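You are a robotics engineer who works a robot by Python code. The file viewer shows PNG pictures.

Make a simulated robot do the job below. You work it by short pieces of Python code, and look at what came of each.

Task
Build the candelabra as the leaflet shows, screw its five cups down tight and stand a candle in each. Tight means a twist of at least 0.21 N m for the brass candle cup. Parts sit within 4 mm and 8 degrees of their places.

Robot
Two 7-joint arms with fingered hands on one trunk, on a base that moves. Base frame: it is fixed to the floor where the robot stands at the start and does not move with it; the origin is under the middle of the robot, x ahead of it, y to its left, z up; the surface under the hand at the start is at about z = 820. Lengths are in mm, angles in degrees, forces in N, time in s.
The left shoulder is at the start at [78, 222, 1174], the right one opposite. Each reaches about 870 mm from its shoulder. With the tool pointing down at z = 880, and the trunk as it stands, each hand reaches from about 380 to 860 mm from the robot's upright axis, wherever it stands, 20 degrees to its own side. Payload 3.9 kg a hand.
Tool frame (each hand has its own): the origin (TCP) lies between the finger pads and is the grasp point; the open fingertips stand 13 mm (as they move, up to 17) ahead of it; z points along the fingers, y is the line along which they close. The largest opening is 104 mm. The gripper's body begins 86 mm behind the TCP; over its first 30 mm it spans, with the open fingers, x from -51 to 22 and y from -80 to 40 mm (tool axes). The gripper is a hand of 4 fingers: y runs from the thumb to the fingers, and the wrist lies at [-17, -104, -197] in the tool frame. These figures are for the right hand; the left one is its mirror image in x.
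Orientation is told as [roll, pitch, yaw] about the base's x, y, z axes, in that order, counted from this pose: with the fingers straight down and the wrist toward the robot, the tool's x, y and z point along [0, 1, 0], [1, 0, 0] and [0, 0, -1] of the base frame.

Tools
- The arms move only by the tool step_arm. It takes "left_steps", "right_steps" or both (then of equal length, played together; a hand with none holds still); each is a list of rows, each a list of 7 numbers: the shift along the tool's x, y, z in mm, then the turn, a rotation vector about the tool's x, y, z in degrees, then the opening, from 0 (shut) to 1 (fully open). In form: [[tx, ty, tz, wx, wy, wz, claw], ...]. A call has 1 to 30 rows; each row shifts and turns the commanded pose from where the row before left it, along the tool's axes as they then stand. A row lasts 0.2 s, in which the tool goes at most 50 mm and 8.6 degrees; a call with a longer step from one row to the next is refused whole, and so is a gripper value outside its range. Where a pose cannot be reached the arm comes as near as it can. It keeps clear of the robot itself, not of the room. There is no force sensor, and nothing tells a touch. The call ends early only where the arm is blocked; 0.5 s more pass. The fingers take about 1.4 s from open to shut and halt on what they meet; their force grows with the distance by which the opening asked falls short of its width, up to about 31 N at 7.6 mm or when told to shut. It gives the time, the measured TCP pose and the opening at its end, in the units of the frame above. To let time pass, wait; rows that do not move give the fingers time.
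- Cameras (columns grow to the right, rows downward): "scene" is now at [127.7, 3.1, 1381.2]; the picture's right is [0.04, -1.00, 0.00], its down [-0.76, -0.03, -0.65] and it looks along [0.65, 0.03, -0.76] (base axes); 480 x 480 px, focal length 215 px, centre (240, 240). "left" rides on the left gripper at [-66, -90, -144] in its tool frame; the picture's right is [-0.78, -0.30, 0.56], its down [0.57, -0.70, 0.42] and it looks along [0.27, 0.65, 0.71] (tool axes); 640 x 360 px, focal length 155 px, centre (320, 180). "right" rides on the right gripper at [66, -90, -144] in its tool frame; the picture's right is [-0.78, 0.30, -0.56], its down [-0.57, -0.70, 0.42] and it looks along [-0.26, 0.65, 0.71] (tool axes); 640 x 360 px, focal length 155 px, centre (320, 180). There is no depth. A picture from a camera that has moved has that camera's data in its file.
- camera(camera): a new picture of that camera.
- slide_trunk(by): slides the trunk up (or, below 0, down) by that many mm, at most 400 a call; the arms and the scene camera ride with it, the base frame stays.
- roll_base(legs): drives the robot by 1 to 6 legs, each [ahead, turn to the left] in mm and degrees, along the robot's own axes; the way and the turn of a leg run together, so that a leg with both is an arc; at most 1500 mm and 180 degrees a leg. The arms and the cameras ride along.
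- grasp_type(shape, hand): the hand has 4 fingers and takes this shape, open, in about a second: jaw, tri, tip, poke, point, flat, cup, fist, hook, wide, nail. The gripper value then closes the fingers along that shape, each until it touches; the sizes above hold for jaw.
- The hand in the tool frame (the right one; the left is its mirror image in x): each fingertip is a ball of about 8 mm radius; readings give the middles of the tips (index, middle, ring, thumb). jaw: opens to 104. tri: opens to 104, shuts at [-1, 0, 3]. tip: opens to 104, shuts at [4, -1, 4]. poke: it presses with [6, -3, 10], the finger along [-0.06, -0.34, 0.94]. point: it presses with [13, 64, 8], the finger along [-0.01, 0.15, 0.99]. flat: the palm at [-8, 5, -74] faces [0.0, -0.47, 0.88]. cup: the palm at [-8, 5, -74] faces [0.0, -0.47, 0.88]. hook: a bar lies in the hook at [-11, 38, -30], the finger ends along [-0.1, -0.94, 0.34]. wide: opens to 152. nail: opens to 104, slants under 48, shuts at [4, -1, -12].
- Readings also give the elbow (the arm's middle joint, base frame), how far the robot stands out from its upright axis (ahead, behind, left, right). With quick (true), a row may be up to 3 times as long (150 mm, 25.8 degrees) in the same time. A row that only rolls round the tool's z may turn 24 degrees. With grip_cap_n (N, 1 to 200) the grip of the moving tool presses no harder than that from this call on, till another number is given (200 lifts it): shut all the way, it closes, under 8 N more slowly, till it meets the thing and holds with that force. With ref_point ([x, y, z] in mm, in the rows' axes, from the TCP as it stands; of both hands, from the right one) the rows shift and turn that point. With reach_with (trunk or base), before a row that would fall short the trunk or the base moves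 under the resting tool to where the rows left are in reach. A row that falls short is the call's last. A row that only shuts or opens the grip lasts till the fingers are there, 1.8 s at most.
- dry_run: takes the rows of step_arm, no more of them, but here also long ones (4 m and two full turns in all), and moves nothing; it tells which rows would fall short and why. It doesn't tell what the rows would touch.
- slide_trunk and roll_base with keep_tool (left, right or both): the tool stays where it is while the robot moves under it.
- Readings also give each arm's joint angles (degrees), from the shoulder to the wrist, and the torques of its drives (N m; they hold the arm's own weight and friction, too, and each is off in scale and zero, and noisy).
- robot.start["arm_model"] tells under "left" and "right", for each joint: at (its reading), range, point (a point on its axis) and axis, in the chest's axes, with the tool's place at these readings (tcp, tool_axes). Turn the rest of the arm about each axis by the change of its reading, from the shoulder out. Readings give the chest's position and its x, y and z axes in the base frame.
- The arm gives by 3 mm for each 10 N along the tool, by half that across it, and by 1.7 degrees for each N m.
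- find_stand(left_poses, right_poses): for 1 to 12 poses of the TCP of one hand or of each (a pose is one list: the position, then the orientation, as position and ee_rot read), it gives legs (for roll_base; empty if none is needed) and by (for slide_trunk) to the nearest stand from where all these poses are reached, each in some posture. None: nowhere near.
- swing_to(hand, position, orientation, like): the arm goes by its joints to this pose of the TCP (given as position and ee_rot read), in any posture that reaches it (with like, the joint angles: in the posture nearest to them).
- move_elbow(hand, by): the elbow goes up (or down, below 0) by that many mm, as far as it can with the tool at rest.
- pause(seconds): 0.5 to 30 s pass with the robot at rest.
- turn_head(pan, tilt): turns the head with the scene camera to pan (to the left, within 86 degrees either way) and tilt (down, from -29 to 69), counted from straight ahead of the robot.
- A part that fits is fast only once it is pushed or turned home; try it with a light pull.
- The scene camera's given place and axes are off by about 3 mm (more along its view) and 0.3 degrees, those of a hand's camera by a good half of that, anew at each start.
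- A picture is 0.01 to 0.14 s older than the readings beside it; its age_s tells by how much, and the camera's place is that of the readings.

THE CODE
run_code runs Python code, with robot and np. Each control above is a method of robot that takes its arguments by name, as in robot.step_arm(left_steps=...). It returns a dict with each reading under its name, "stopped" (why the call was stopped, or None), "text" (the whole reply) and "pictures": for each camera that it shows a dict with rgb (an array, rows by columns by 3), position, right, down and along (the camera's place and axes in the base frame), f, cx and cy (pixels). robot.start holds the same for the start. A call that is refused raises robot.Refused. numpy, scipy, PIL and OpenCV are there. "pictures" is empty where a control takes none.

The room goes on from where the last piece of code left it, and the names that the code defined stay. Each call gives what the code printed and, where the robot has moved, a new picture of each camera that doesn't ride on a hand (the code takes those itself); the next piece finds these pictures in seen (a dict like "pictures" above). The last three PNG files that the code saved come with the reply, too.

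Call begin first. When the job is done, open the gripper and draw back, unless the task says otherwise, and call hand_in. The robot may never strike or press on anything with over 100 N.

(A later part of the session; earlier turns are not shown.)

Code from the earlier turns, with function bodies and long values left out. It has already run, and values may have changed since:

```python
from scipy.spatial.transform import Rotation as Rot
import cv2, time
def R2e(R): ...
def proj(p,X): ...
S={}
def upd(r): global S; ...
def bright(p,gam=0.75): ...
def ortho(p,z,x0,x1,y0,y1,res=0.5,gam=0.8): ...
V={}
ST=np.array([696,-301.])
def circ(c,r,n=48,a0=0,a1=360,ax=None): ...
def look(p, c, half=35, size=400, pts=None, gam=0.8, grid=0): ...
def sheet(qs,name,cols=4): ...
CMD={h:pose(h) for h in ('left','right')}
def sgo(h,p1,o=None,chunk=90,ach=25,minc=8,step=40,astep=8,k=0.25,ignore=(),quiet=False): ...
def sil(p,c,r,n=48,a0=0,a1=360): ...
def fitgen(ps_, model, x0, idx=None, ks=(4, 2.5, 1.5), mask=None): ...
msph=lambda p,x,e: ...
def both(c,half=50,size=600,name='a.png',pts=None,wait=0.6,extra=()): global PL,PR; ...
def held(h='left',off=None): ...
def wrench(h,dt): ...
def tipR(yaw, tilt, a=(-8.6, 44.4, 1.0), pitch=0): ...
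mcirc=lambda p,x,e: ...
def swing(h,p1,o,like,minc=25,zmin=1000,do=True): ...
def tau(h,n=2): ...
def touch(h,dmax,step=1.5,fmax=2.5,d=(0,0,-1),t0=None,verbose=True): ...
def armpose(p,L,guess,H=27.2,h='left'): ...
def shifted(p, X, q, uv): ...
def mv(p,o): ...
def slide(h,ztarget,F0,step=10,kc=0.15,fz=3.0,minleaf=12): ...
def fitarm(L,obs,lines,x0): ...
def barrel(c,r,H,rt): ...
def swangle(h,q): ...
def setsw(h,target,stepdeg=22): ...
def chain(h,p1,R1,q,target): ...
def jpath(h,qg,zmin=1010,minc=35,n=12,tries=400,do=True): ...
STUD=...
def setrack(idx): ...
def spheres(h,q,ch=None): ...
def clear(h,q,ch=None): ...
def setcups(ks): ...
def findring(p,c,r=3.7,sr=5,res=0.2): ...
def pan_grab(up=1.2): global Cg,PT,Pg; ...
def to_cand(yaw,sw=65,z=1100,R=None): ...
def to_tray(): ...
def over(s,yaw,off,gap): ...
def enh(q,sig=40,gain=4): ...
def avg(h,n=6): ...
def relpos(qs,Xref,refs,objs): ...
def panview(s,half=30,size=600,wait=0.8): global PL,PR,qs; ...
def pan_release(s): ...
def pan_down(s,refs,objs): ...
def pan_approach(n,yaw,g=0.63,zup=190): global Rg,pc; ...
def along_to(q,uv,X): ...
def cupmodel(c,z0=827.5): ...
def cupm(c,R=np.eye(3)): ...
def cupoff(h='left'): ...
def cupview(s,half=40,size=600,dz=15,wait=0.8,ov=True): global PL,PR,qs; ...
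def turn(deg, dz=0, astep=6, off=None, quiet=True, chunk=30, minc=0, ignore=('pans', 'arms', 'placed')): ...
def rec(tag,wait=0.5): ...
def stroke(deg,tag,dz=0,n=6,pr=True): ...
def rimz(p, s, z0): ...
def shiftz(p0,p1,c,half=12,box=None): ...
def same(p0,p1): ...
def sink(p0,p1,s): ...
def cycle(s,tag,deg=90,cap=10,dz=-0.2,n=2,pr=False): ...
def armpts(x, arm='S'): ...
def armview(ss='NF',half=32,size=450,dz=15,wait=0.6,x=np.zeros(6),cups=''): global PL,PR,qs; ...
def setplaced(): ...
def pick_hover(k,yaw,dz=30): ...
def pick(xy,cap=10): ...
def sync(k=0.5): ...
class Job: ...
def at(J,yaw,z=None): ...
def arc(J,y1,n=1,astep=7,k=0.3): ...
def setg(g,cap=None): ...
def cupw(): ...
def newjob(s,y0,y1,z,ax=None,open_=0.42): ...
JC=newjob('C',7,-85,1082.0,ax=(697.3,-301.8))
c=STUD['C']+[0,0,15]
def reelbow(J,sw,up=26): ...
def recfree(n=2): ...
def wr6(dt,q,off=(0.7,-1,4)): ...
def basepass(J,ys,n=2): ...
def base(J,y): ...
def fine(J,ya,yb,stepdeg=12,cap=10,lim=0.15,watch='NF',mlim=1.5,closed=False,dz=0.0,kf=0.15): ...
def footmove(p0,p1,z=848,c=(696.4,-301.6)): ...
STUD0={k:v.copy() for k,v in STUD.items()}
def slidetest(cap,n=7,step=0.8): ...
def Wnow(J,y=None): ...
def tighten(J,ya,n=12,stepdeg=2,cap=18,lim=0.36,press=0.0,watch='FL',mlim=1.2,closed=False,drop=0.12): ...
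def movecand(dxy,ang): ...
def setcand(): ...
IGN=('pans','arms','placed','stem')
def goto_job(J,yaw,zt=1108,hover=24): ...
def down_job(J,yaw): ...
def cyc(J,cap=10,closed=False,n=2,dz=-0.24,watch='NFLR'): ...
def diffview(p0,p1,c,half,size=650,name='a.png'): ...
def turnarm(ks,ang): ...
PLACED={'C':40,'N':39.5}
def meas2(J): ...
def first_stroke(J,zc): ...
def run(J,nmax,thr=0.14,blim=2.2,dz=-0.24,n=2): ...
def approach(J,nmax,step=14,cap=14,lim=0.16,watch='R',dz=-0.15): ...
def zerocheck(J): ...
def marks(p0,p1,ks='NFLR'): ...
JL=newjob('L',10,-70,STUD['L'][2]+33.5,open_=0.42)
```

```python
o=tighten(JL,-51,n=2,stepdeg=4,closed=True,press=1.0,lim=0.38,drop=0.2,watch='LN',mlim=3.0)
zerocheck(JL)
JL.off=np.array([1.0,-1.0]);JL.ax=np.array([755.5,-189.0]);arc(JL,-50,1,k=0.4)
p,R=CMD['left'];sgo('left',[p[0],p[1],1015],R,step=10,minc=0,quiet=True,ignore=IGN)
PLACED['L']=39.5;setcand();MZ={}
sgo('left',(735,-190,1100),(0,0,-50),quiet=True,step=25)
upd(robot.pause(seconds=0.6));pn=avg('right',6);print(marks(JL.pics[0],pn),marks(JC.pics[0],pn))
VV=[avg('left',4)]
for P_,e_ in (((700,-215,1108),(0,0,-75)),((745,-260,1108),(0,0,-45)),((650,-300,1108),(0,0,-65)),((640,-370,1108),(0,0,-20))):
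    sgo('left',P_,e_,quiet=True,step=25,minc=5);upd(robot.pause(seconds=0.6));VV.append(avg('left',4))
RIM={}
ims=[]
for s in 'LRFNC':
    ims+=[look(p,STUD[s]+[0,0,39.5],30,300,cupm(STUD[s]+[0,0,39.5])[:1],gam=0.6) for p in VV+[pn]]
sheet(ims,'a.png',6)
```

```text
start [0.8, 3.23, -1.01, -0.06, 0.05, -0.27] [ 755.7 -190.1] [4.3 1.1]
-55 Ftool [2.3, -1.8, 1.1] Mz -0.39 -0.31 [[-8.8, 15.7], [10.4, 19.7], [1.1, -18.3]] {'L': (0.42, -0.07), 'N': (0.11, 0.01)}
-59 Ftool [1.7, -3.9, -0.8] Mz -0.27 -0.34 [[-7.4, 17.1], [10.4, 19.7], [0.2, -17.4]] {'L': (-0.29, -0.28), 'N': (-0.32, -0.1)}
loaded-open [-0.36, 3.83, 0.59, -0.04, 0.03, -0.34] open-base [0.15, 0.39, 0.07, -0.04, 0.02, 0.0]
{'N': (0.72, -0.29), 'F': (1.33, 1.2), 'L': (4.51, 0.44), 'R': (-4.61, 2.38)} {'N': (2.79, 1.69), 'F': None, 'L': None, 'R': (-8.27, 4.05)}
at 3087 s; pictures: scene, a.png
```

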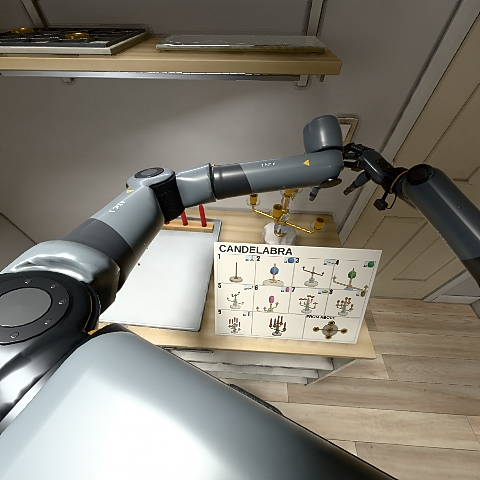

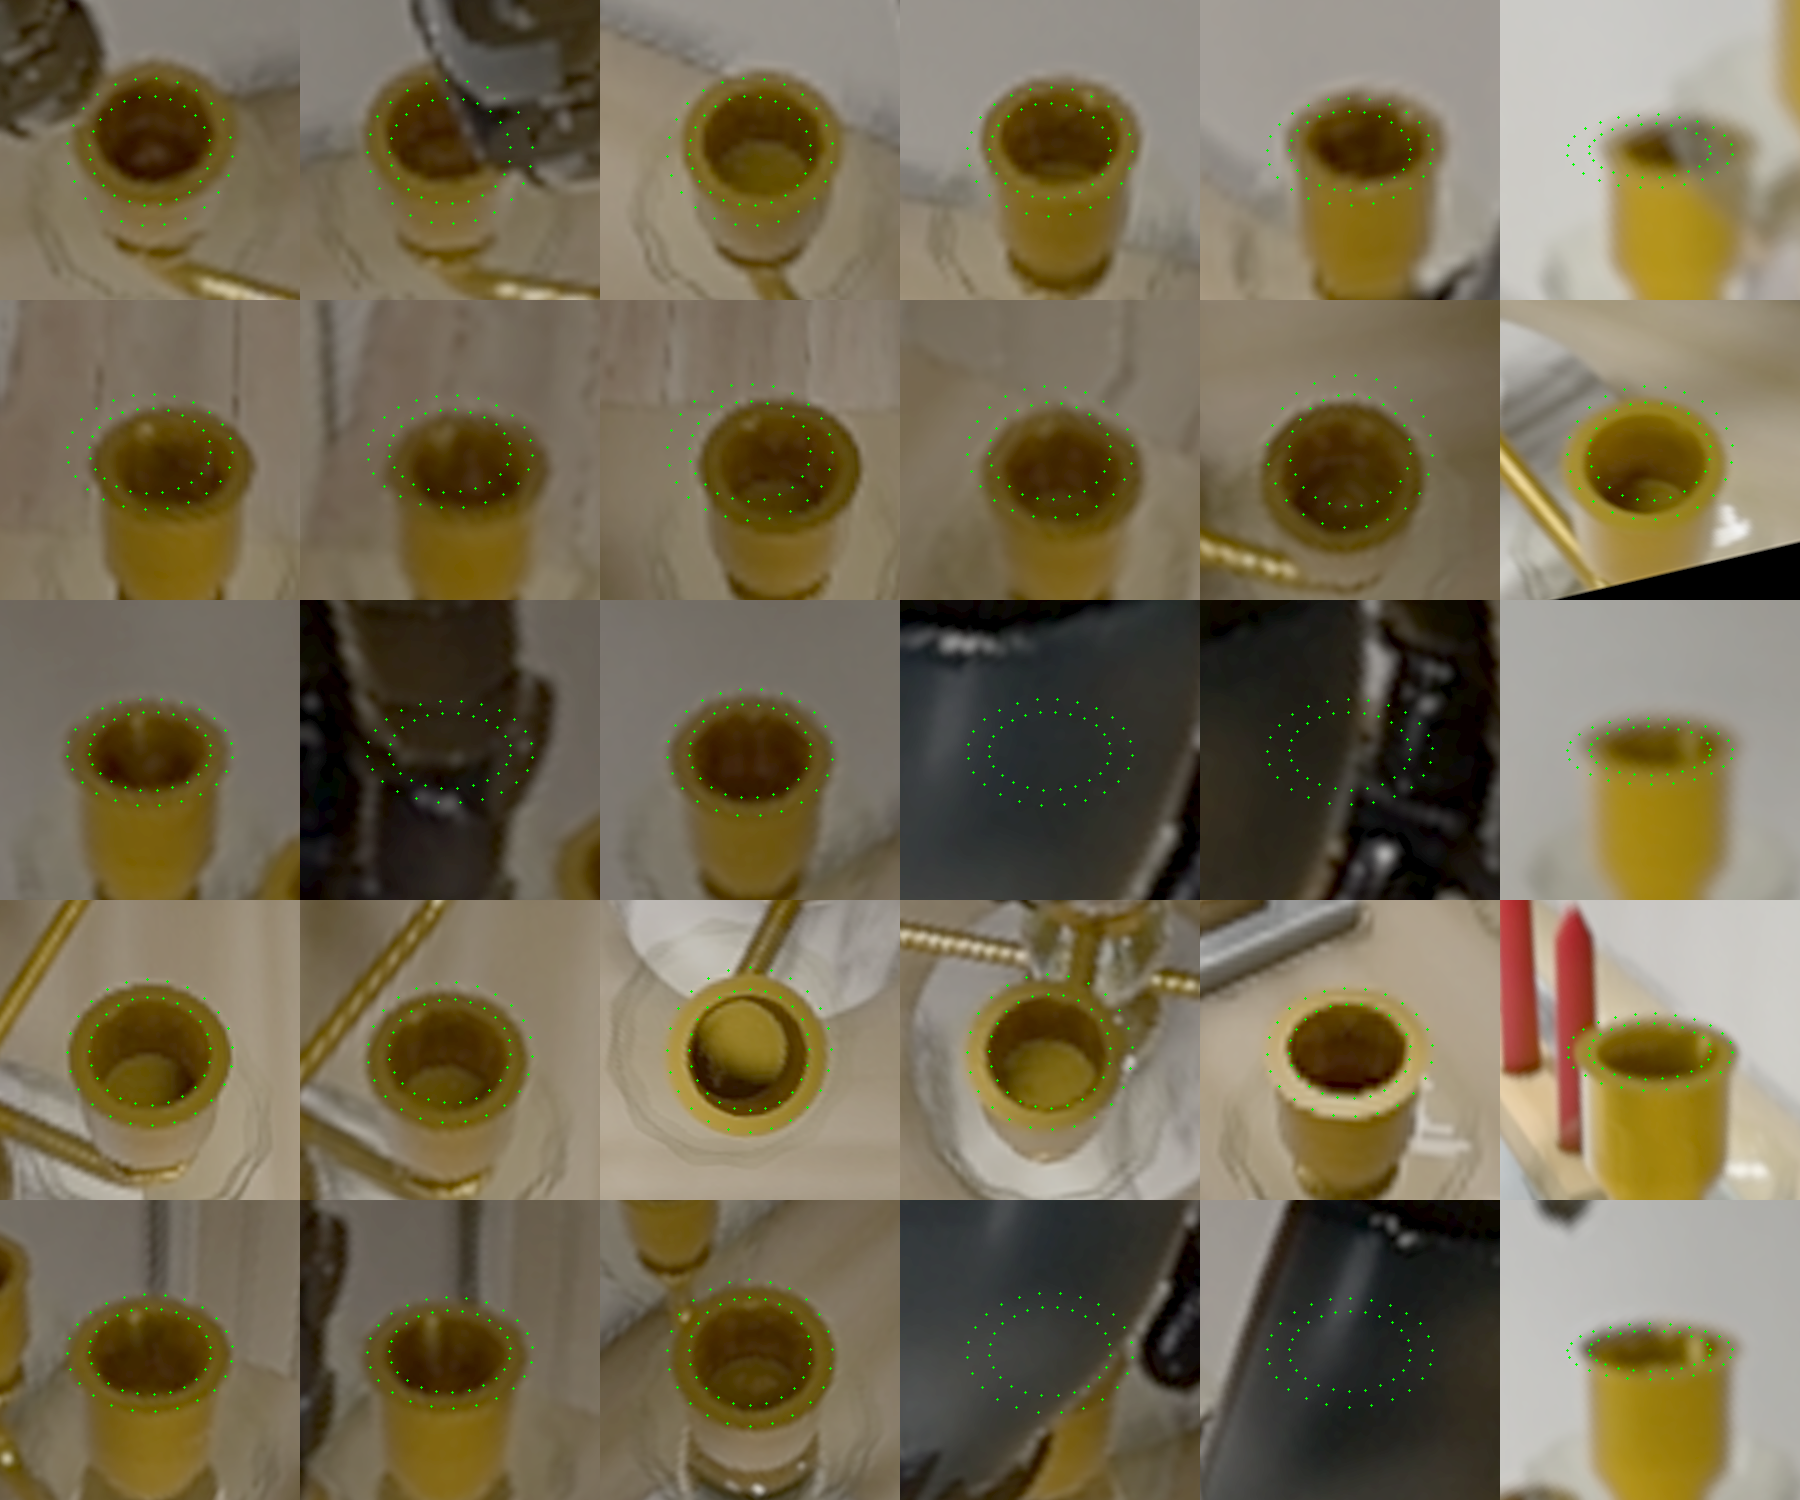

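```python
use={'L':[0,2,3,4],'R':[0,1,2,3,4],'F':[0,2],'N':[0,1,2,3,4],'C':[0,1,2]}
guess={'L':(3.5,-1.5,0),'R':(-5,2,0),'F':(0,0,0),'N':(0,0,0),'C':(0,0,0)}
def m2(p,x,e): return np.vstack([circ(x[:3],16.5,36,e,360+e),circ(x[:3],12.15,36,e,360+e)])
def fitrim(ps,c,idx=(0,1,2)): return fitgen(ps,m2,list(c),list(idx),ks=(1.5,1.2,1,1))
for s in 'LRFNC':
    RIM[s]=fitrim([VV[i] for i in use[s]],STUD[s]+[0,0,39.5]+guess[s]);z=fitrim([VV[i] for i in use[s]],[*RIM[s][:2],STUD[s][2]+39.0],(0,1));print(s,RIM[s].round(1),(RIM[s]-STUD[s]).round(1),'fixed z',z.round(1))
def hd(a,b): d=a-b;return np.degrees(np.arctan2(d[1],d[0]))
print('long',hd(RIM['L'],RIM['R']),'short',hd(RIM['F'],RIM['N']),'orig',hd(STUD0['L'],STUD0['R']),hd(STUD0['F'],STUD0['N']))
print('mid',(RIM['L']+RIM['R'])/2,(RIM['F']+RIM['N'])/2)
ims=[]
for s in 'LRFNC': ims+=[look(p,RIM[s],30,300,cupm(RIM[s])[:1],gam=0.6) for p in VV+[pn]]
sheet(ims,'a.png',6)
```

```text
L [ 755.3 -188.9  993. ] [ 2.8 -1.6 40.5] fixed z [ 756.2 -188.5  991.5]
R [ 635.3 -418.1  992.2] [-5.1  2.7 38.6] fixed z [ 635.1 -417.9  992.6]
F [ 768.1 -342.4 1051. ] [-0.1  0.1 38.5] fixed z [ 767.7 -342.  1051.5]
N [ 623.4 -265.2 1052. ] [-0.2  0.8 38.8] fixed z [ 623.4 -265.2 1052.2]
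C [ 696.1 -304.2 1086.7] [ 0.  -0.1 38.2] fixed z [ 695.8 -303.7 1087.5]
long 62.365026126920036 short -28.079359424330534 orig 68.60018285671786 -22.879654952593278
mid [ 695.26 -303.47  992.61] [ 695.77 -303.78 1051.52]
at 3087 s; pictures: a.png
```

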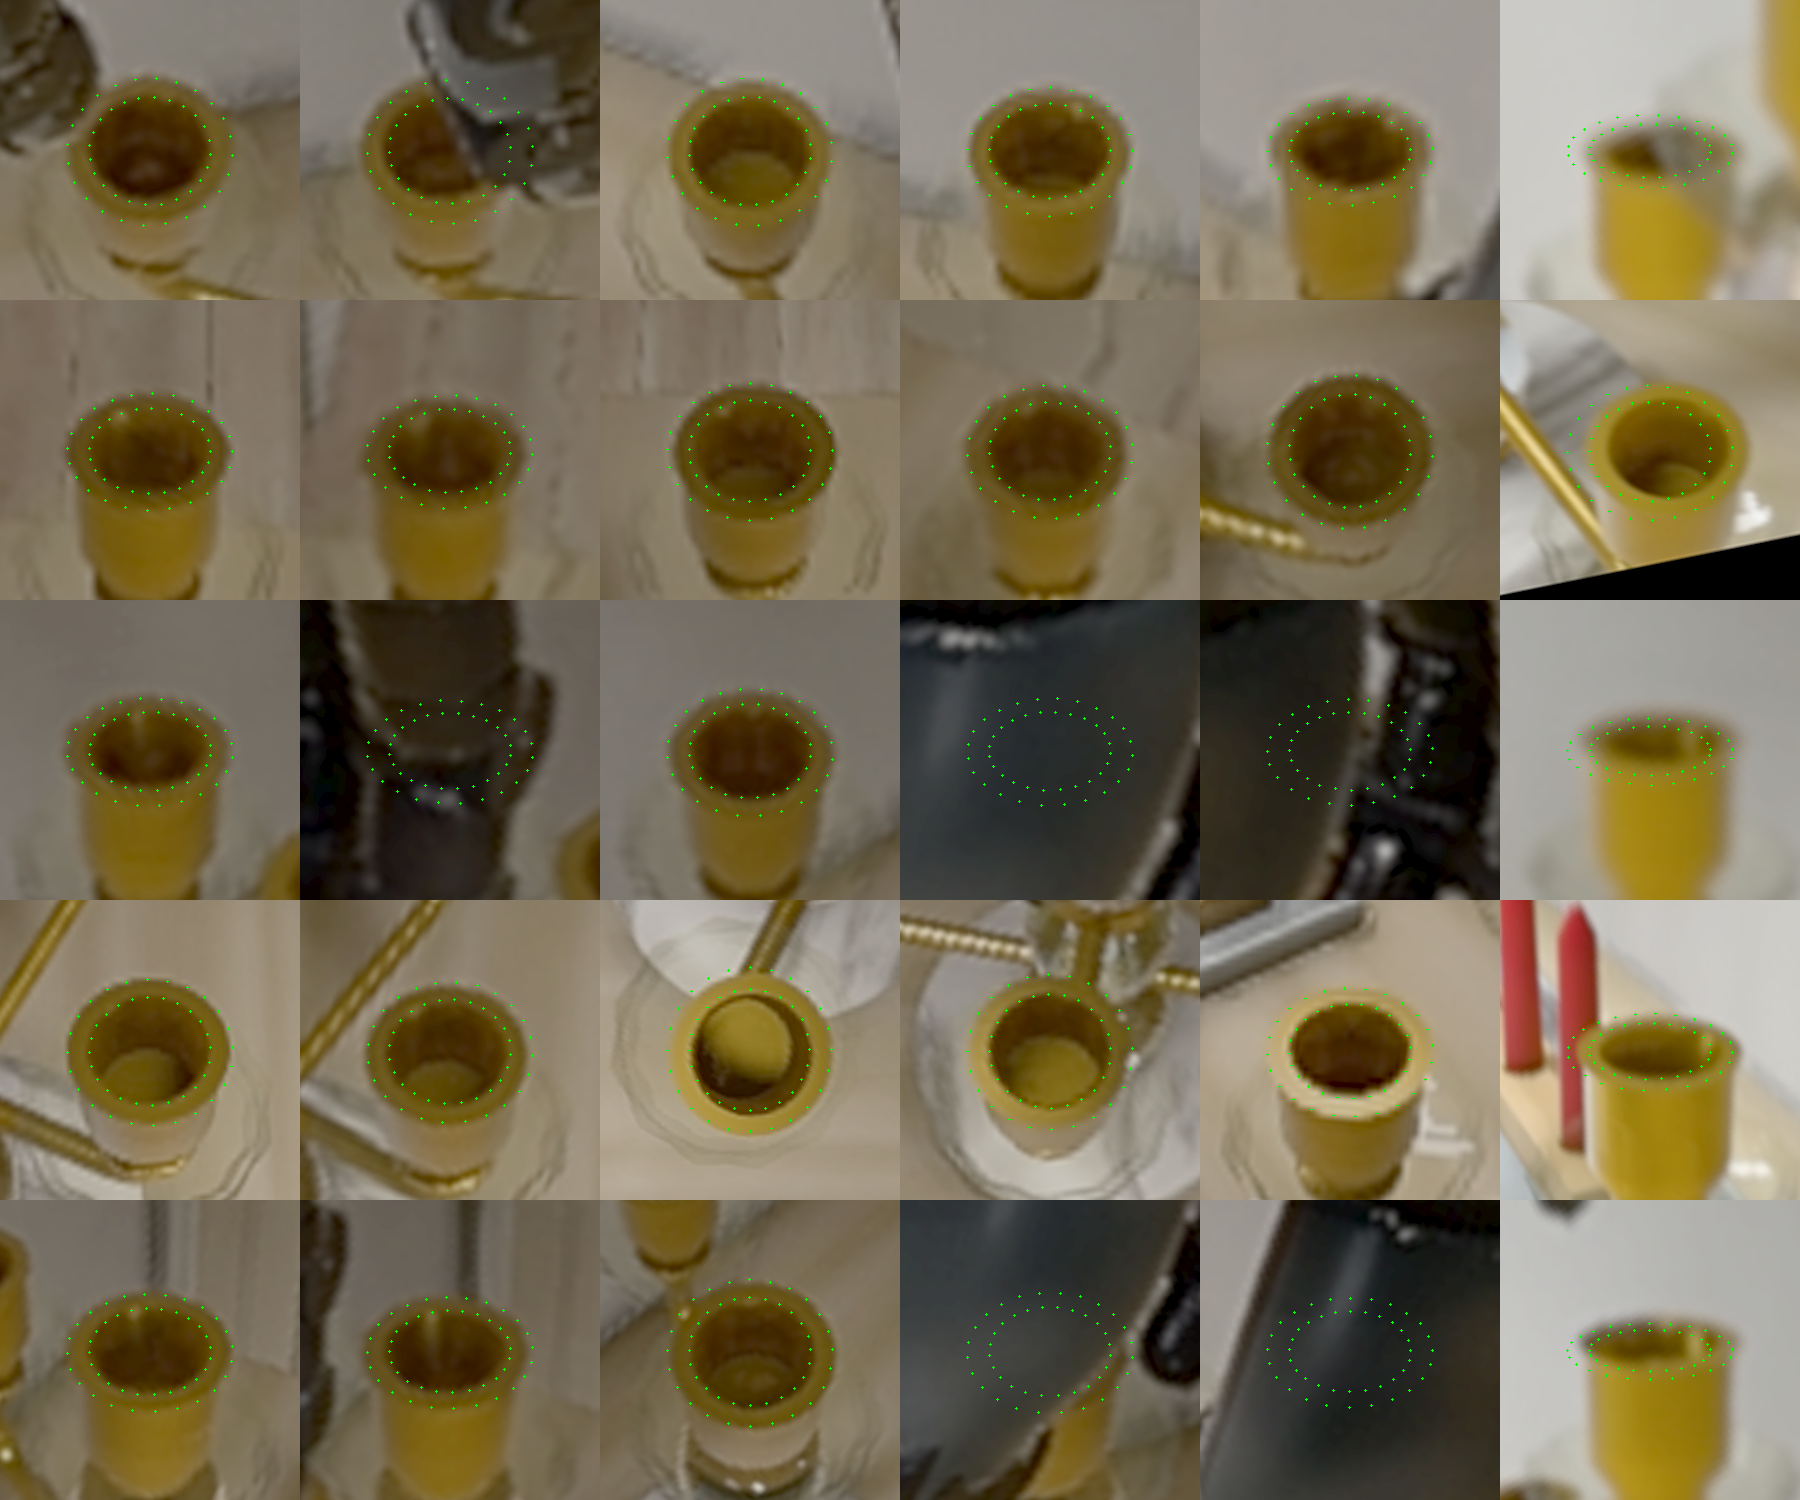

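```python
pics={}
for k,v in list(globals().items()):
    if isinstance(v,dict) and 'rgb' in v and 'position' in v and 'img' not in v: pics[k]=v
    elif isinstance(v,(list,tuple)) and len(v) and all(isinstance(x,dict) and 'rgb' in x and 'img' not in x for x in v):
        for i,x in enumerate(v): pics['%s[%d]'%(k,i)]=x
    elif isinstance(v,dict) and len(v) and all(isinstance(x,dict) and 'rgb' in x and 'img' not in x for x in v.values()):
        for i,x in v.items(): pics['%s[%s]'%(k,i)]=x
c=np.array([696.4,-301.6,960.]);sel=[]
for k,p in pics.items():
    d=c-p['position'];D=np.linalg.norm(d)
    if D<420 and d@p['along']>0:
        uv=proj(p,c)
        if 10<uv[0]<p['rgb'].shape[1]-10 and 10<uv[1]<p['rgb'].shape[0]-10: sel.append((k,round(D)))
print(len(pics),sel)
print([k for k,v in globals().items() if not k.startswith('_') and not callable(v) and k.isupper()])
```

```text
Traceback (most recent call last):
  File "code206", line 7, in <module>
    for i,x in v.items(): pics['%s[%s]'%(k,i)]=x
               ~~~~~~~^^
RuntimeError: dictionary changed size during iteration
at 3087 s; pictures: none, as the robot has not moved
```

```python
del pics
def findpics():
    out={}
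    for k,v in list(globals().items()):
        if isinstance(v,dict) and 'rgb' in v and 'position' in v and 'img' not in v: out[k]=v
        elif isinstance(v,(list,tuple)) and len(v) and all(isinstance(x,dict) and 'rgb' in x and 'img' not in x for x in v):
            for i,x in enumerate(v): out['%s[%d]'%(k,i)]=x
        elif isinstance(v,dict) and len(v) and all(isinstance(x,dict) and 'rgb' in x and 'img' not in x for x in v.values()):
            for i,x in list(v.items()): out['%s[%s]'%(k,i)]=x
    return out
allp=findpics()
c=np.array([696.4,-301.6,960.]);sel=[]
for k,p in allp.items():
    d=c-p['position'];D=np.linalg.norm(d)
    if D<420 and d@p['along']>0:
        uv=proj(p,c)
        if 10<uv[0]<p['rgb'].shape[1]-10 and 10<uv[1]<p['rgb'].shape[0]-10: sel.append((k,round(D)))
print(len(allp),sel)
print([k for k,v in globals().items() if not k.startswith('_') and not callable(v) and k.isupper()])
```

```text
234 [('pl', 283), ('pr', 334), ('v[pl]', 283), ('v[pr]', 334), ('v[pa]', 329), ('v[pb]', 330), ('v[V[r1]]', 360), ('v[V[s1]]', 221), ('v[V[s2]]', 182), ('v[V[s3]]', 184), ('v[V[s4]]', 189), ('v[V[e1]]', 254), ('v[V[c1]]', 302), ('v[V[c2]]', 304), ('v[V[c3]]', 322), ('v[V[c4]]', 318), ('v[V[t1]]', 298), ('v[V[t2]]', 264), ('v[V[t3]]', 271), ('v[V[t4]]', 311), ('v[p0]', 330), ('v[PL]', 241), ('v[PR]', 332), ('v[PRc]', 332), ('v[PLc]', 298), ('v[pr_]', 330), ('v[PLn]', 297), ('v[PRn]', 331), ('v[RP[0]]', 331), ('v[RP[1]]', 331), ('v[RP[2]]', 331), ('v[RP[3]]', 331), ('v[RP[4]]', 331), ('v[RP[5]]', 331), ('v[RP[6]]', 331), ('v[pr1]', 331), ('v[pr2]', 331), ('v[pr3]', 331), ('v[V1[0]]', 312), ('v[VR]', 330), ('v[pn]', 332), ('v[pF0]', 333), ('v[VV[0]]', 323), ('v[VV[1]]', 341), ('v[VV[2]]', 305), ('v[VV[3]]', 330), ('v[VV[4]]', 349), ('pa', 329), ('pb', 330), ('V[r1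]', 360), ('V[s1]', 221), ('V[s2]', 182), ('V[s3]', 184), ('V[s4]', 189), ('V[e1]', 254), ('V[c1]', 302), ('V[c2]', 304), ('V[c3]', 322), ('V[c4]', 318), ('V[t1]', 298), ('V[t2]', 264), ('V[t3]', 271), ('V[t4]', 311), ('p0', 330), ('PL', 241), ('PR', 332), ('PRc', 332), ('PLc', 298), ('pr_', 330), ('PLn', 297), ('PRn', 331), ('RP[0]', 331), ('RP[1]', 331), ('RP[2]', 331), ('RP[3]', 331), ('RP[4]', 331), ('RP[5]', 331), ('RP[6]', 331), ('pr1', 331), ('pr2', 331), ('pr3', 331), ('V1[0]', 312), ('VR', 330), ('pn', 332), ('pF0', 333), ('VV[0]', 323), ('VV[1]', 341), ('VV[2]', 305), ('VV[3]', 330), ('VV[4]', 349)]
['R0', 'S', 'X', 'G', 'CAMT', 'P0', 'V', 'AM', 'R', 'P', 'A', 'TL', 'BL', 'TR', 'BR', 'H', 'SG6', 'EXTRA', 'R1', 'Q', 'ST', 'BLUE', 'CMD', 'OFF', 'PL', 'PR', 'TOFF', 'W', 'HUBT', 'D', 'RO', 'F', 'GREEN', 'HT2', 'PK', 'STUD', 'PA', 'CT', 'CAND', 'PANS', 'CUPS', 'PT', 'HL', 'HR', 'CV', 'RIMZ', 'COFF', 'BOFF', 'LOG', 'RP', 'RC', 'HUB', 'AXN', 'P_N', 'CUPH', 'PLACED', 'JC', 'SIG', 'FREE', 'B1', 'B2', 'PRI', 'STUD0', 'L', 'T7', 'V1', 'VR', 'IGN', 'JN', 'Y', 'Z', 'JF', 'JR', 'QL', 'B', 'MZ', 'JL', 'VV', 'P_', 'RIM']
at 3087 s; pictures: none, as the robot has not moved
```

```python
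ks=['r1','s1','s2','s3','s4','e1']
ims=[look(V[k],[696.4,-301.6,1045],28,320,gam=0.7) for k in ks]+[look(V[k],[696.4,-301.6,950],45,320,gam=0.7) for k in ks]+[look(V[k],[696.4,-301.6,860],75,320,gam=0.7) for k in ks]
sheet(ims,'a.png',6);print(list(V.keys()))
```

```text
['l1', 'l2', 'l3', 'l4', 'l5', 'l6', 'r1', 'f0', 'f1', 'g0', 'g1', 'base', 's1', 's2', 's3', 's4', 'b1', 'e1', 'b2', 'b3', 'b4', 'b5', 'b6', 'b7', 'b8', 'c1', 'a1', 'a2', 'a3', 'a4', 'a5', 'a6', 'a7', 'a8', 'c2', 'g2', 'g3', 'g4', 'g5', 'g6', 'c3', 'h1', 'h2', 'h3', 'h4', 'h5', 'h6', 'h7', 'h8', 'h9', 'h10', 'h11', 'h12', 'h13', 'h14', 'c4', 'p1', 'p2', 'p3', 'p4', 'p5', 'p6', 't1', 't2', 't3', 't4', 'n1', 'n2', 'k1', 'k2', 'k3', 'pan_pre', 'pan_g', 'pan_l', 'u1', 'u2']
at 3087 s; pictures: a.png
```

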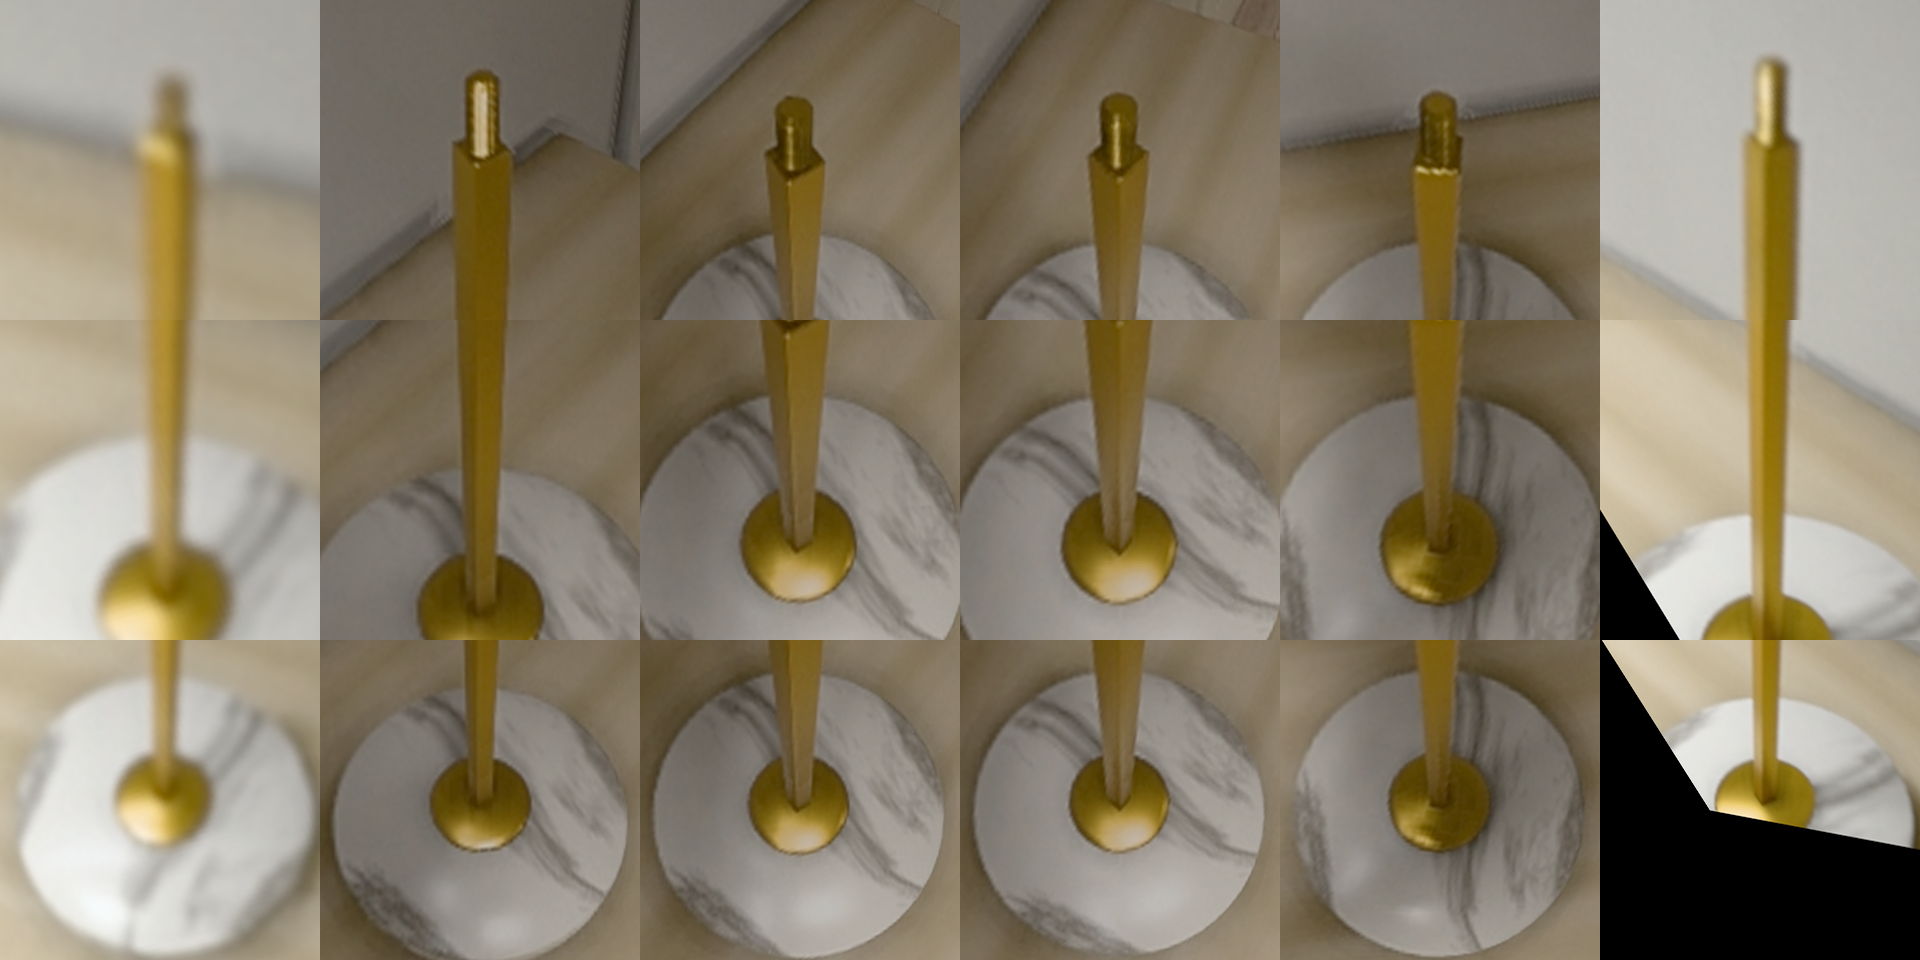

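```python
def sq(x,z): 
    a=np.radians(x[2]+45+90*np.arange(4));return np.stack([x[0]+x[3]*np.sqrt(0.5)*np.cos(a),x[1]+x[3]*np.sqrt(0.5)*np.sin(a),z+0*a],1)
ims=[]
for k in ('s2','s3','s4'):
    p=V[k];d=np.array([696.4,-301.6,0])-p['position'];print(k,'view heading',np.degrees(np.arctan2(d[1],d[0])).round(1),p['position'])
    ims.append(ortho(p,1046,684,709,-314,-289,0.05,0.7))
sheet(ims,'a.png',3)
def footimg(p,c,z=848,r=62,res=0.4):
    g=np.arange(-r,r+0.01,res);X,Y=np.meshgrid(g,g,indexing='ij');uv=proj(p,np.stack([c[0]-X,c[1]-Y,z+0*X],-1))-0.5
    return cv2.remap(bright(p,0.8),uv[...,0].astype(np.float32),uv[...,1].astype(np.float32),cv2.INTER_CUBIC)
sheet([footimg(V[k],(696.4,-301.6),res=0.3) for k in ('s2','s3','s4','t2')]+[footimg(p,(695.8,-304),res=0.3) for p in (VV[0],VV[2],VV[3],VV[4])],'b.png',4)
print(ST)
```

```text
s2 view heading -52.0 [ 664.8 -261.2 1135.1]
s3 view heading -65.8 [ 673.9 -251.5 1136. ]
s4 view heading -11.7 [ 640.6 -290.  1140.6]
[ 696. -301.]
at 3087 s; pictures: a.png, b.png
```

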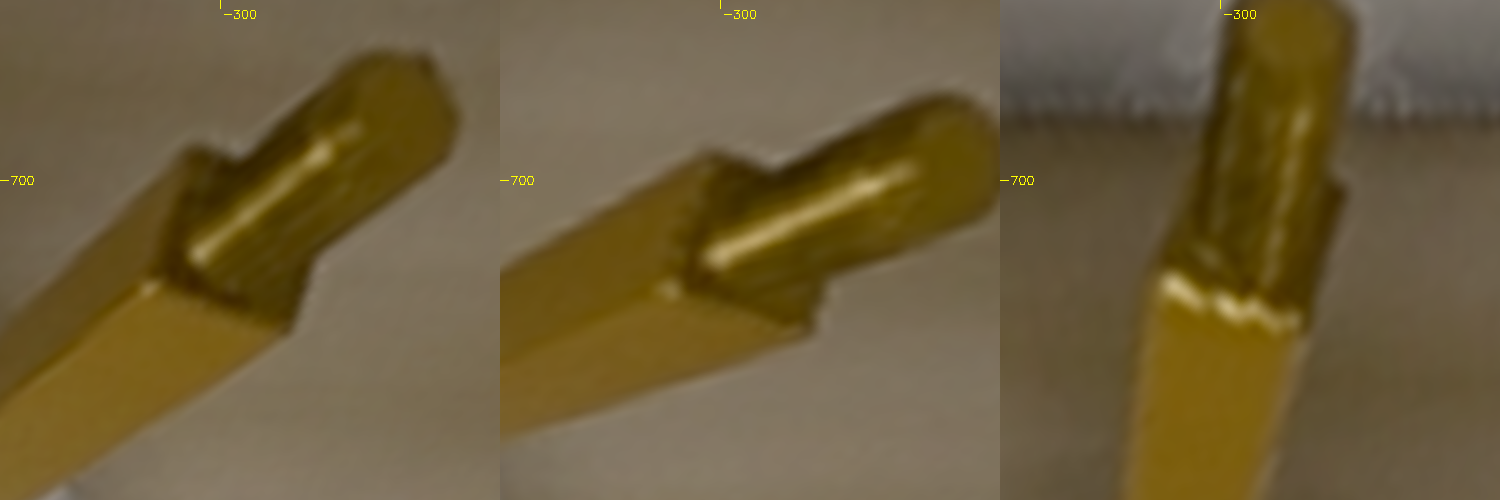

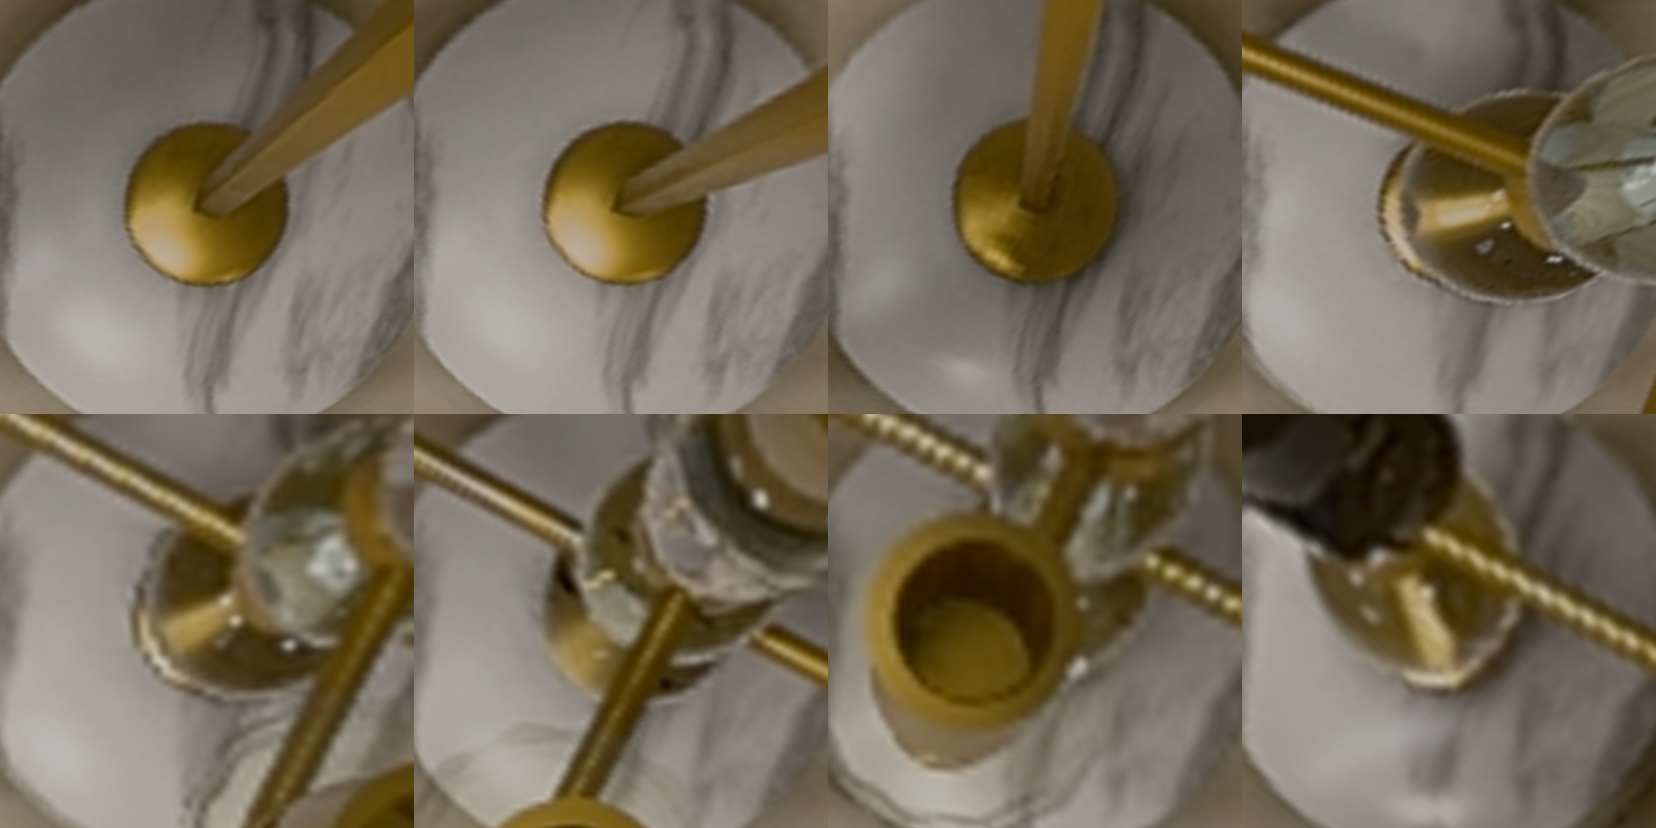

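```python
import matplotlib
def stemprof(p,z0,z1,c=(696.4,-301.6)):
    d=np.array(c)-p['position'][:2];d/=np.linalg.norm(d);rt=np.array([d[1],-d[0],0]);s=np.arange(-9,9.01,0.05);zs=np.linspace(z0,z1,120)
    P=np.array([*c,0])+s[None,:,None]*rt+zs[:,None,None]*np.array([0,0,1.]);uv=proj(p,P)-0.5
    return s,cv2.remap(np.asarray(p['rgb']).astype(np.float32),uv[...,0].astype(np.float32),uv[...,1].astype(np.float32),cv2.INTER_CUBIC),np.degrees(np.arctan2(d[1],d[0]))
ims=[]
for k in ('s1','s2','s3','s4','e1'):
    s,a,h=stemprof(V[k],1005,1041);pr_=a.mean(0);g=np.linalg.norm(np.gradient(pr_,axis=0),axis=1)
    from scipy.signal import find_peaks
    pk=find_peaks(g,height=g.max()*0.12,distance=12)[0];print(k,'view',h.round(1),'D',np.linalg.norm(V[k]['position']-[696.4,-301.6,1025]).round(),[(float(s[i].round(2)),float(g[i].round(1))) for i in pk])
    im=np.clip(cv2.resize(a,(361,300))*1.6,0,255).astype(np.uint8);pl_=np.zeros((150,361,3),np.uint8)
    for i in range(360): cv2.line(pl_,(i,149-int(g[i]/g.max()*145)),(i+1,149-int(g[i+1]/g.max()*145)),(255,255,255),1)
    ims.append(np.vstack([im,pl_]))
sheet(ims,'a.png',5)
```

```text
Traceback (most recent call last):
  File "code210", line 1, in <module>
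    import matplotlib
ModuleNotFoundError: No module named 'matplotlib'
at 3087 s; pictures: none, as the robot has not moved
```

```python
from scipy.signal import find_peaks
def stemprof(p,z0,z1,c=(696.4,-301.6)):
    d=np.array(c)-p['position'][:2];d/=np.linalg.norm(d);rt=np.array([d[1],-d[0],0]);s=np.arange(-9,9.01,0.05);zs=np.linspace(z0,z1,120)
    P=np.array([*c,0])+s[None,:,None]*rt+zs[:,None,None]*np.array([0,0,1.]);uv=proj(p,P)-0.5
    return s,cv2.remap(np.asarray(p['rgb']).astype(np.float32),uv[...,0].astype(np.float32),uv[...,1].astype(np.float32),cv2.INTER_CUBIC),np.degrees(np.arctan2(d[1],d[0]))
ims=[]
for k in ('s1','s2','s3','s4','e1'):
    s,a,h=stemprof(V[k],1000,1036);pr_=a.mean(0);g=np.linalg.norm(np.gradient(pr_,axis=0),axis=1)
    pk=find_peaks(g,height=g.max()*0.12,distance=12)[0];print(k,'view',h.round(1),'D',np.linalg.norm(V[k]['position'][:2]-[696.4,-301.6]).round(),[(float(s[i].round(2)),float(g[i].round(1))) for i in pk])
    im=np.clip(cv2.resize(a,(361,300))*1.6,0,255).astype(np.uint8);pl_=np.zeros((150,361,3),np.uint8)
    for i in range(360): cv2.line(pl_,(i,149-int(g[i]/g.max()*145)),(i+1,149-int(g[i+1]/g.max()*145)),(255,255,255),1)
    ims.append(np.vstack([im,pl_]))
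sheet(ims,'a.png',5)
```

```text
s1 view -49.8 D 121.0 [(-4.9, 1.7999999523162842), (5.65, 2.9000000953674316), (6.45, 0.4000000059604645)]
s2 view -52.0 D 51.0 [(-8.9, 0.4000000059604645), (-6.9, 0.5), (-6.1, 2.799999952316284), (-2.8, 0.800000011920929), (-2.2, 3.0999999046325684), (-1.5, 0.5), (4.55, 3.5), (5.3, 0.699999988079071)]
s3 view -65.8 D 55.0 [(-6.7, 0.699999988079071), (-5.6, 4.400000095367432), (0.0, 1.100000023841858), (5.0, 3.4000000953674316)]
s4 view -11.7 D 57.0 [(-4.95, 1.399999976158142), (3.05, 1.2000000476837158), (3.9, 1.7000000476837158), (4.85, 0.30000001192092896), (5.9, 0.20000000298023224)]
e1 view 43.5 D 173.0 [(-2.8, 3.4000000953674316), (0.7, 3.0), (7.05, 5.900000095367432)]
at 3087 s; pictures: a.png
```

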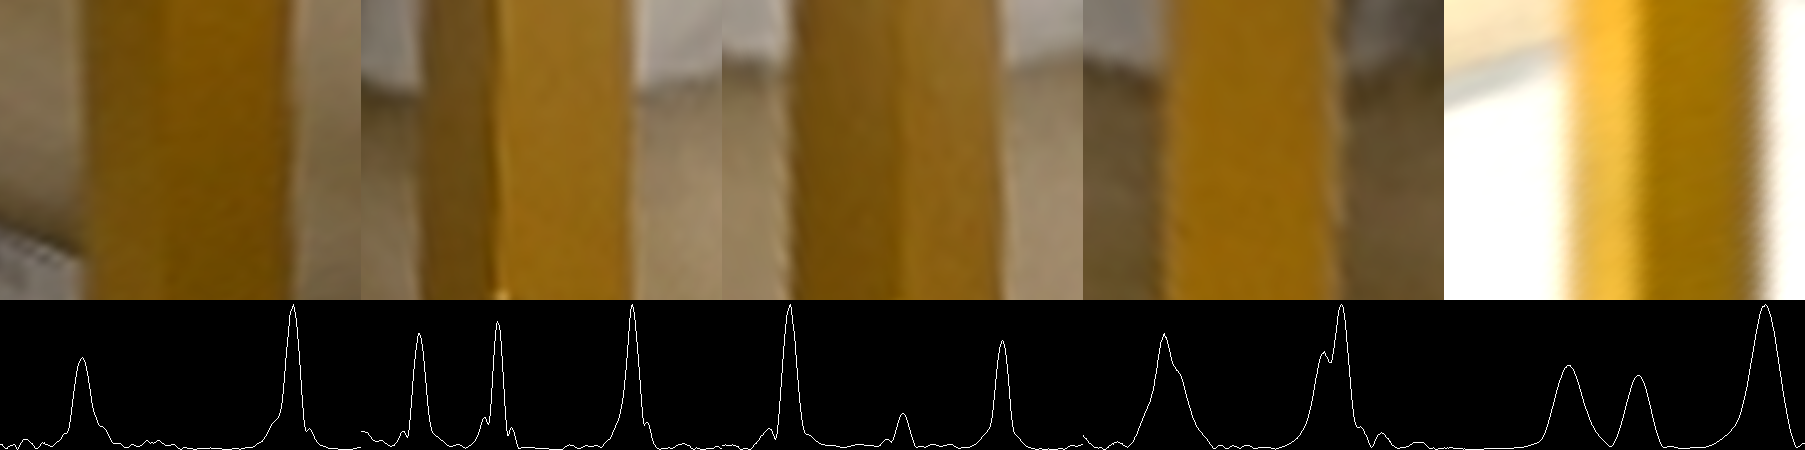

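```python
from scipy.optimize import minimize
from scipy.ndimage import gaussian_filter
def footgray(p,c,ang=0,z=848,r=64,res=0.5):
    g=np.arange(-r,r+0.01,res);X,Y=np.meshgrid(-g,-g,indexing='ij');a=np.radians(ang);Xw=X*np.cos(a)-Y*np.sin(a);Yw=X*np.sin(a)+Y*np.cos(a)
    P=np.stack([c[0]+Xw,c[1]+Yw,z+0*X],-1);uv=proj(p,P)-0.5
    im=cv2.remap(np.asarray(p['rgb']).astype(np.float32),uv[...,0].astype(np.float32),uv[...,1].astype(np.float32),cv2.INTER_CUBIC)
    gr=np.log(im.mean(2).clip(1));sat=(im.max(2)-im.min(2))/(im.max(2)+1)
    rr=np.hypot(X,Y);m=(rr>29)&(rr<57)&(sat<0.17)&(im.mean(2)>35)&(uv[...,0]>2)&(uv[...,1]<357)
    # blot out what the beads and stem hide
    d=P-p['position'];hid=np.zeros_like(m)
    for zz in np.arange(855,1050,8):
        t=(zz-p['position'][2])/d[...,2];Q=p['position']+d*t[...,None];hid|=np.hypot(Q[...,0]-c[0],Q[...,1]-c[1])<(27 if p.get('full',True) else 8)
    m&=~hid;m=cv2.erode(m.astype(np.uint8),np.ones((5,5),np.uint8))>0
    w=m.astype(np.float32);lo=lambda s:gaussian_filter(gr*w,s)/(gaussian_filter(w,s)+1e-6)
    return (lo(2)-lo(12)),m
def footreg(p0,c0,p1,c1,a0=-3):
    A,mA=footgray(p0,c0)
    def f(x):
        B,mB=footgray(p1,x[:2],x[2]);m=mA&mB;a=A[m];b=B[m];return -(a@b)/np.sqrt((a@a)*(b@b))
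    s=minimize(f,[*c1,a0],method='Nelder-Mead',options=dict(xatol=0.03,fatol=1e-5,initial_simplex=np.array([*c1,a0])+np.vstack([np.zeros(3),np.eye(3)*1.2])))
    B,mB=footgray(p1,s.x[:2],s.x[2]);return s.x.round(2),round(-s.fun,3),int((mA&mB).sum()),np.hstack([np.clip(128+900*A,0,255)*mA,np.clip(128+900*B,0,255)*mB])
ims=[]
for k in ('s2','s3','s4'): V[k]['full']=False
for nm,p1,c1,a0 in (('t2',V['t2'],(696.4,-301.6),0),('JC0',JC.pics[0],(697,-302),0),('VV0',VV[0],(695.8,-304),-3),('VV4',VV[4],(695.8,-304),-3),('pn',pn,(697,-304),-3)):
    for k in ('s3','s4'):
        x,cc,n,im=footreg(V[k],(696.4,-301.6),p1,c1,a0);print(nm,k,x,cc,n);ims.append(np.repeat(im[...,None],3,2).astype(np.uint8))
x,cc,n,im=footreg(JC.pics[0],(697,-302),pn,(697,-304));print('JC0->pn',x,cc,n);ims.append(np.repeat(im[...,None],3,2).astype(np.uint8))
sheet(ims,'a.png',4)
```

```text
t2 s3 [ 694.2  -302.57    0.83] 0.656 15655
t2 s4 [ 695.11 -303.05    2.35] 0.532 13248
JC0 s3 [ 704.71 -299.13    0.26] 0.572 15108
JC0 s4 [ 710.7  -302.34   -1.56] 0.391 9931
VV0 s3 [ 699.04 -303.52   -2.14] 0.563 13020
VV0 s4 [ 703.25 -306.7    -3.02] 0.533 11130
VV4 s3 [ 698.9  -301.77   -5.09] 0.677 12747
VV4 s4 [ 700.69 -304.32   -7.47] 0.466 10425
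pn s3 [ 701.97 -302.42   -3.49] 0.672 14589
pn s4 [ 702.9  -302.31    0.55] 0.348 10190
JC0->pn [ 697.14 -305.12   -3.16] 0.715 14682
at 3087 s; pictures: none, as the robot has not moved
```

```python
CTR=np.array([695.7,-303.8])
for s in 'LRFNC': STUD[s]=np.array([*RIM[s][:2],STUD[s][2]])
STUD['C'][:2]=CTR;STUD['L'][:2]=[755.7,-188.9];PLACED={s:39 for s in 'RFNC'};setcand()
sgo('left',(650,-300,1108),(0,0,-55),quiet=True,step=25,minc=5);sgo('left',(700,-215,1108),(0,0,-45),quiet=True,step=25,minc=5);setsw('left',62)
JL.ax=STUD['L'][:2].copy();JL.off=np.array([1.0,-1.0]);JL.z=983.5
x=goto_job(JL,-40,zt=1080)
```

```text
swivel 62.0 [ 51.  52. -36.  92.  61. -70.  15.]
left cmd [ 756.25 -190.83 1007.02] [  0.04   0.04 -39.96] cmd-meas [-0.65  0.77  0.72] [-0.08 -0.01 -0.06] w 44.3 q [ 49.  45. -40.  74.  57. -58.  10.] {'pans': (30, 6)}
[ 756.49 -188.6   992.     16.5 ] [ 756.58 -190.18 1002.5 ]
at 3095 s; pictures: scene, a.png
```

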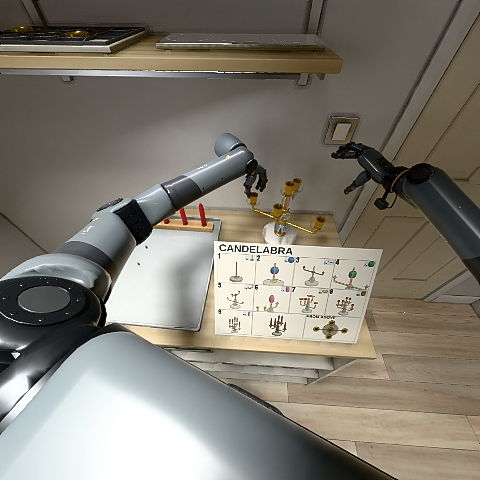

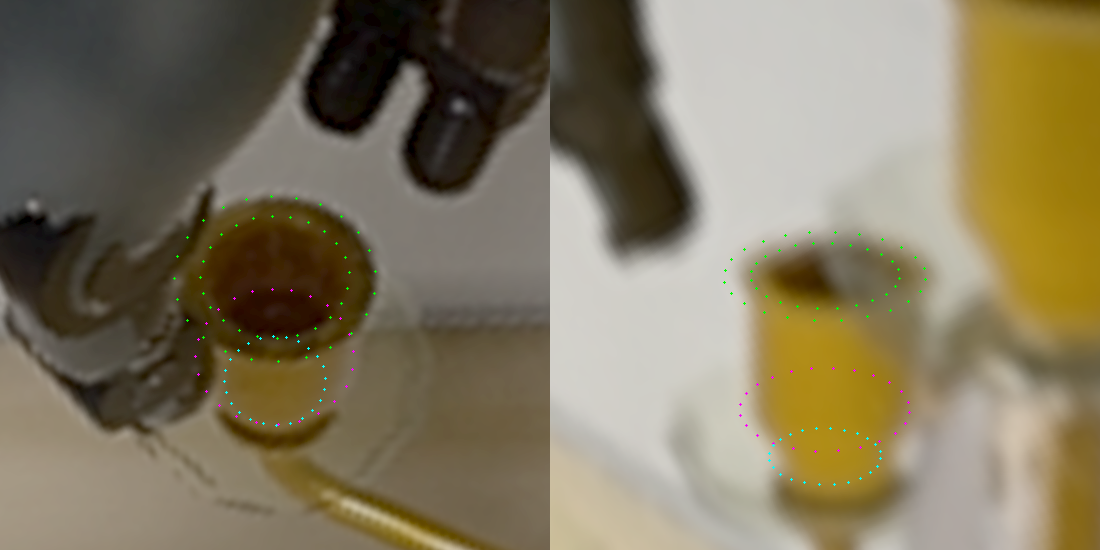

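```python
def track(p0,p1,s,a0,dz=36,half=19):
    # angle about the stem (deg) by which the cup s has turned between p0 and p1, from one camera
    c=STUD[s]+[1.5,-0.5,dz];A=look(p0,c,half,100,gam=1)['rgb'].astype(np.float32);p1=same(p0,p1);best=None
    def sc(a):
        Q=Rot.from_euler('z',a,degrees=True).as_matrix();c1=Q@(c-[*CTR,0])+[*CTR,0];B=look(p1,c1,half,100,gam=1)['rgb'].astype(np.float32)
        a_=A-A.mean((0,1));b_=B-B.mean((0,1));return (a_*b_).sum()/np.sqrt((a_**2).sum()*(b_**2).sum())
    g=np.arange(a0-2.5,a0+2.51,0.25);v=np.array([sc(a) for a in g]);i=v.argmax()
    if 0<i<len(g)-1: return float((g[i]+0.125*(v[i-1]-v[i+1])/(v[i-1]-2*v[i]+v[i+1])).round(2))
    return float(g[i])
def footshift(p0,p1): return shiftz(p0,same(p0,p1),np.array([742.,-318,843]),12)[:2]
def swingarm(J,total,own,other,cap=16,step=1.2,follow=0.75,closed=False,fmax=6.5):
    if not closed:
        t0=tau('left',2);p0=avg('right',5);setg(0.0,cap);J.sw=dict(t0=t0,p0=p0,a=0,b=0,cmd=0,ax0=J.ax.copy(),y0=R2e(CMD['left'][1])[2])
    d=J.sw
    while abs(d['a']-total)>0.35 and abs(d['cmd'])<abs(total)+4:
        d['cmd']+=np.clip((total-d['a']),-step,step);Q=Rot.from_euler('z',d['cmd'],degrees=True).as_matrix()[:2,:2];J.ax=Q@(d['ax0']-CTR)+CTR
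        arc(J,d['y0']+follow*d['cmd'],1,k=0);t=tau('left',1);W=wr6(t-d['t0'],np.array(S['left_joint angles'],float))[0];p1=avg('right',3)
        d['a']=track(d['p0'],p1,own,d['a']+0.5*np.sign(total));d['b']=track(d['p0'],p1,other,d['b']);fs=footshift(d['p0'],p1)
        print('cmd',round(d['cmd'],1),own,d['a'],other,d['b'],'foot',fs,'F',W[:3].round(1).tolist(),'Mz',W[5].round(2),cupoff()[0][:2].round(1))
        if np.linalg.norm(W[:2])>fmax or max(np.abs(fs))>1.0: print('stop');break
JL.ax=np.array([756.0,-188.9]);down_job(JL,-40)
swingarm(JL,6.9,'R','F')
```

```text
cmd 1.2 R 0.56 F 1.71 foot (-0.39, -0.38) F [-3.1, 1.5, 1.0] Mz 0.02 [-0.2 -0.6]
cmd 2.4 R 1.2 F 2.72 foot (-0.35, -0.65) F [-2.3, 1.7, -1.2] Mz -0.0 [0.5 0.1]
cmd 3.6 R 3.03 F 3.7 foot (-0.33, -0.6) F [-2.3, 1.7, -0.3] Mz -0.02 [0.5 0.1]
cmd 4.8 R 4.11 F 4.71 foot (-0.1, -0.72) F [-2.3, 1.9, -0.9] Mz -0.03 [0.5 0.1]
cmd 6.0 R 4.97 F 5.66 foot (0.27, -1.7) F [-2.5, 1.4, -0.7] Mz -0.01 [0.5 0.1]
stop
at 3105 s; pictures: scene
```

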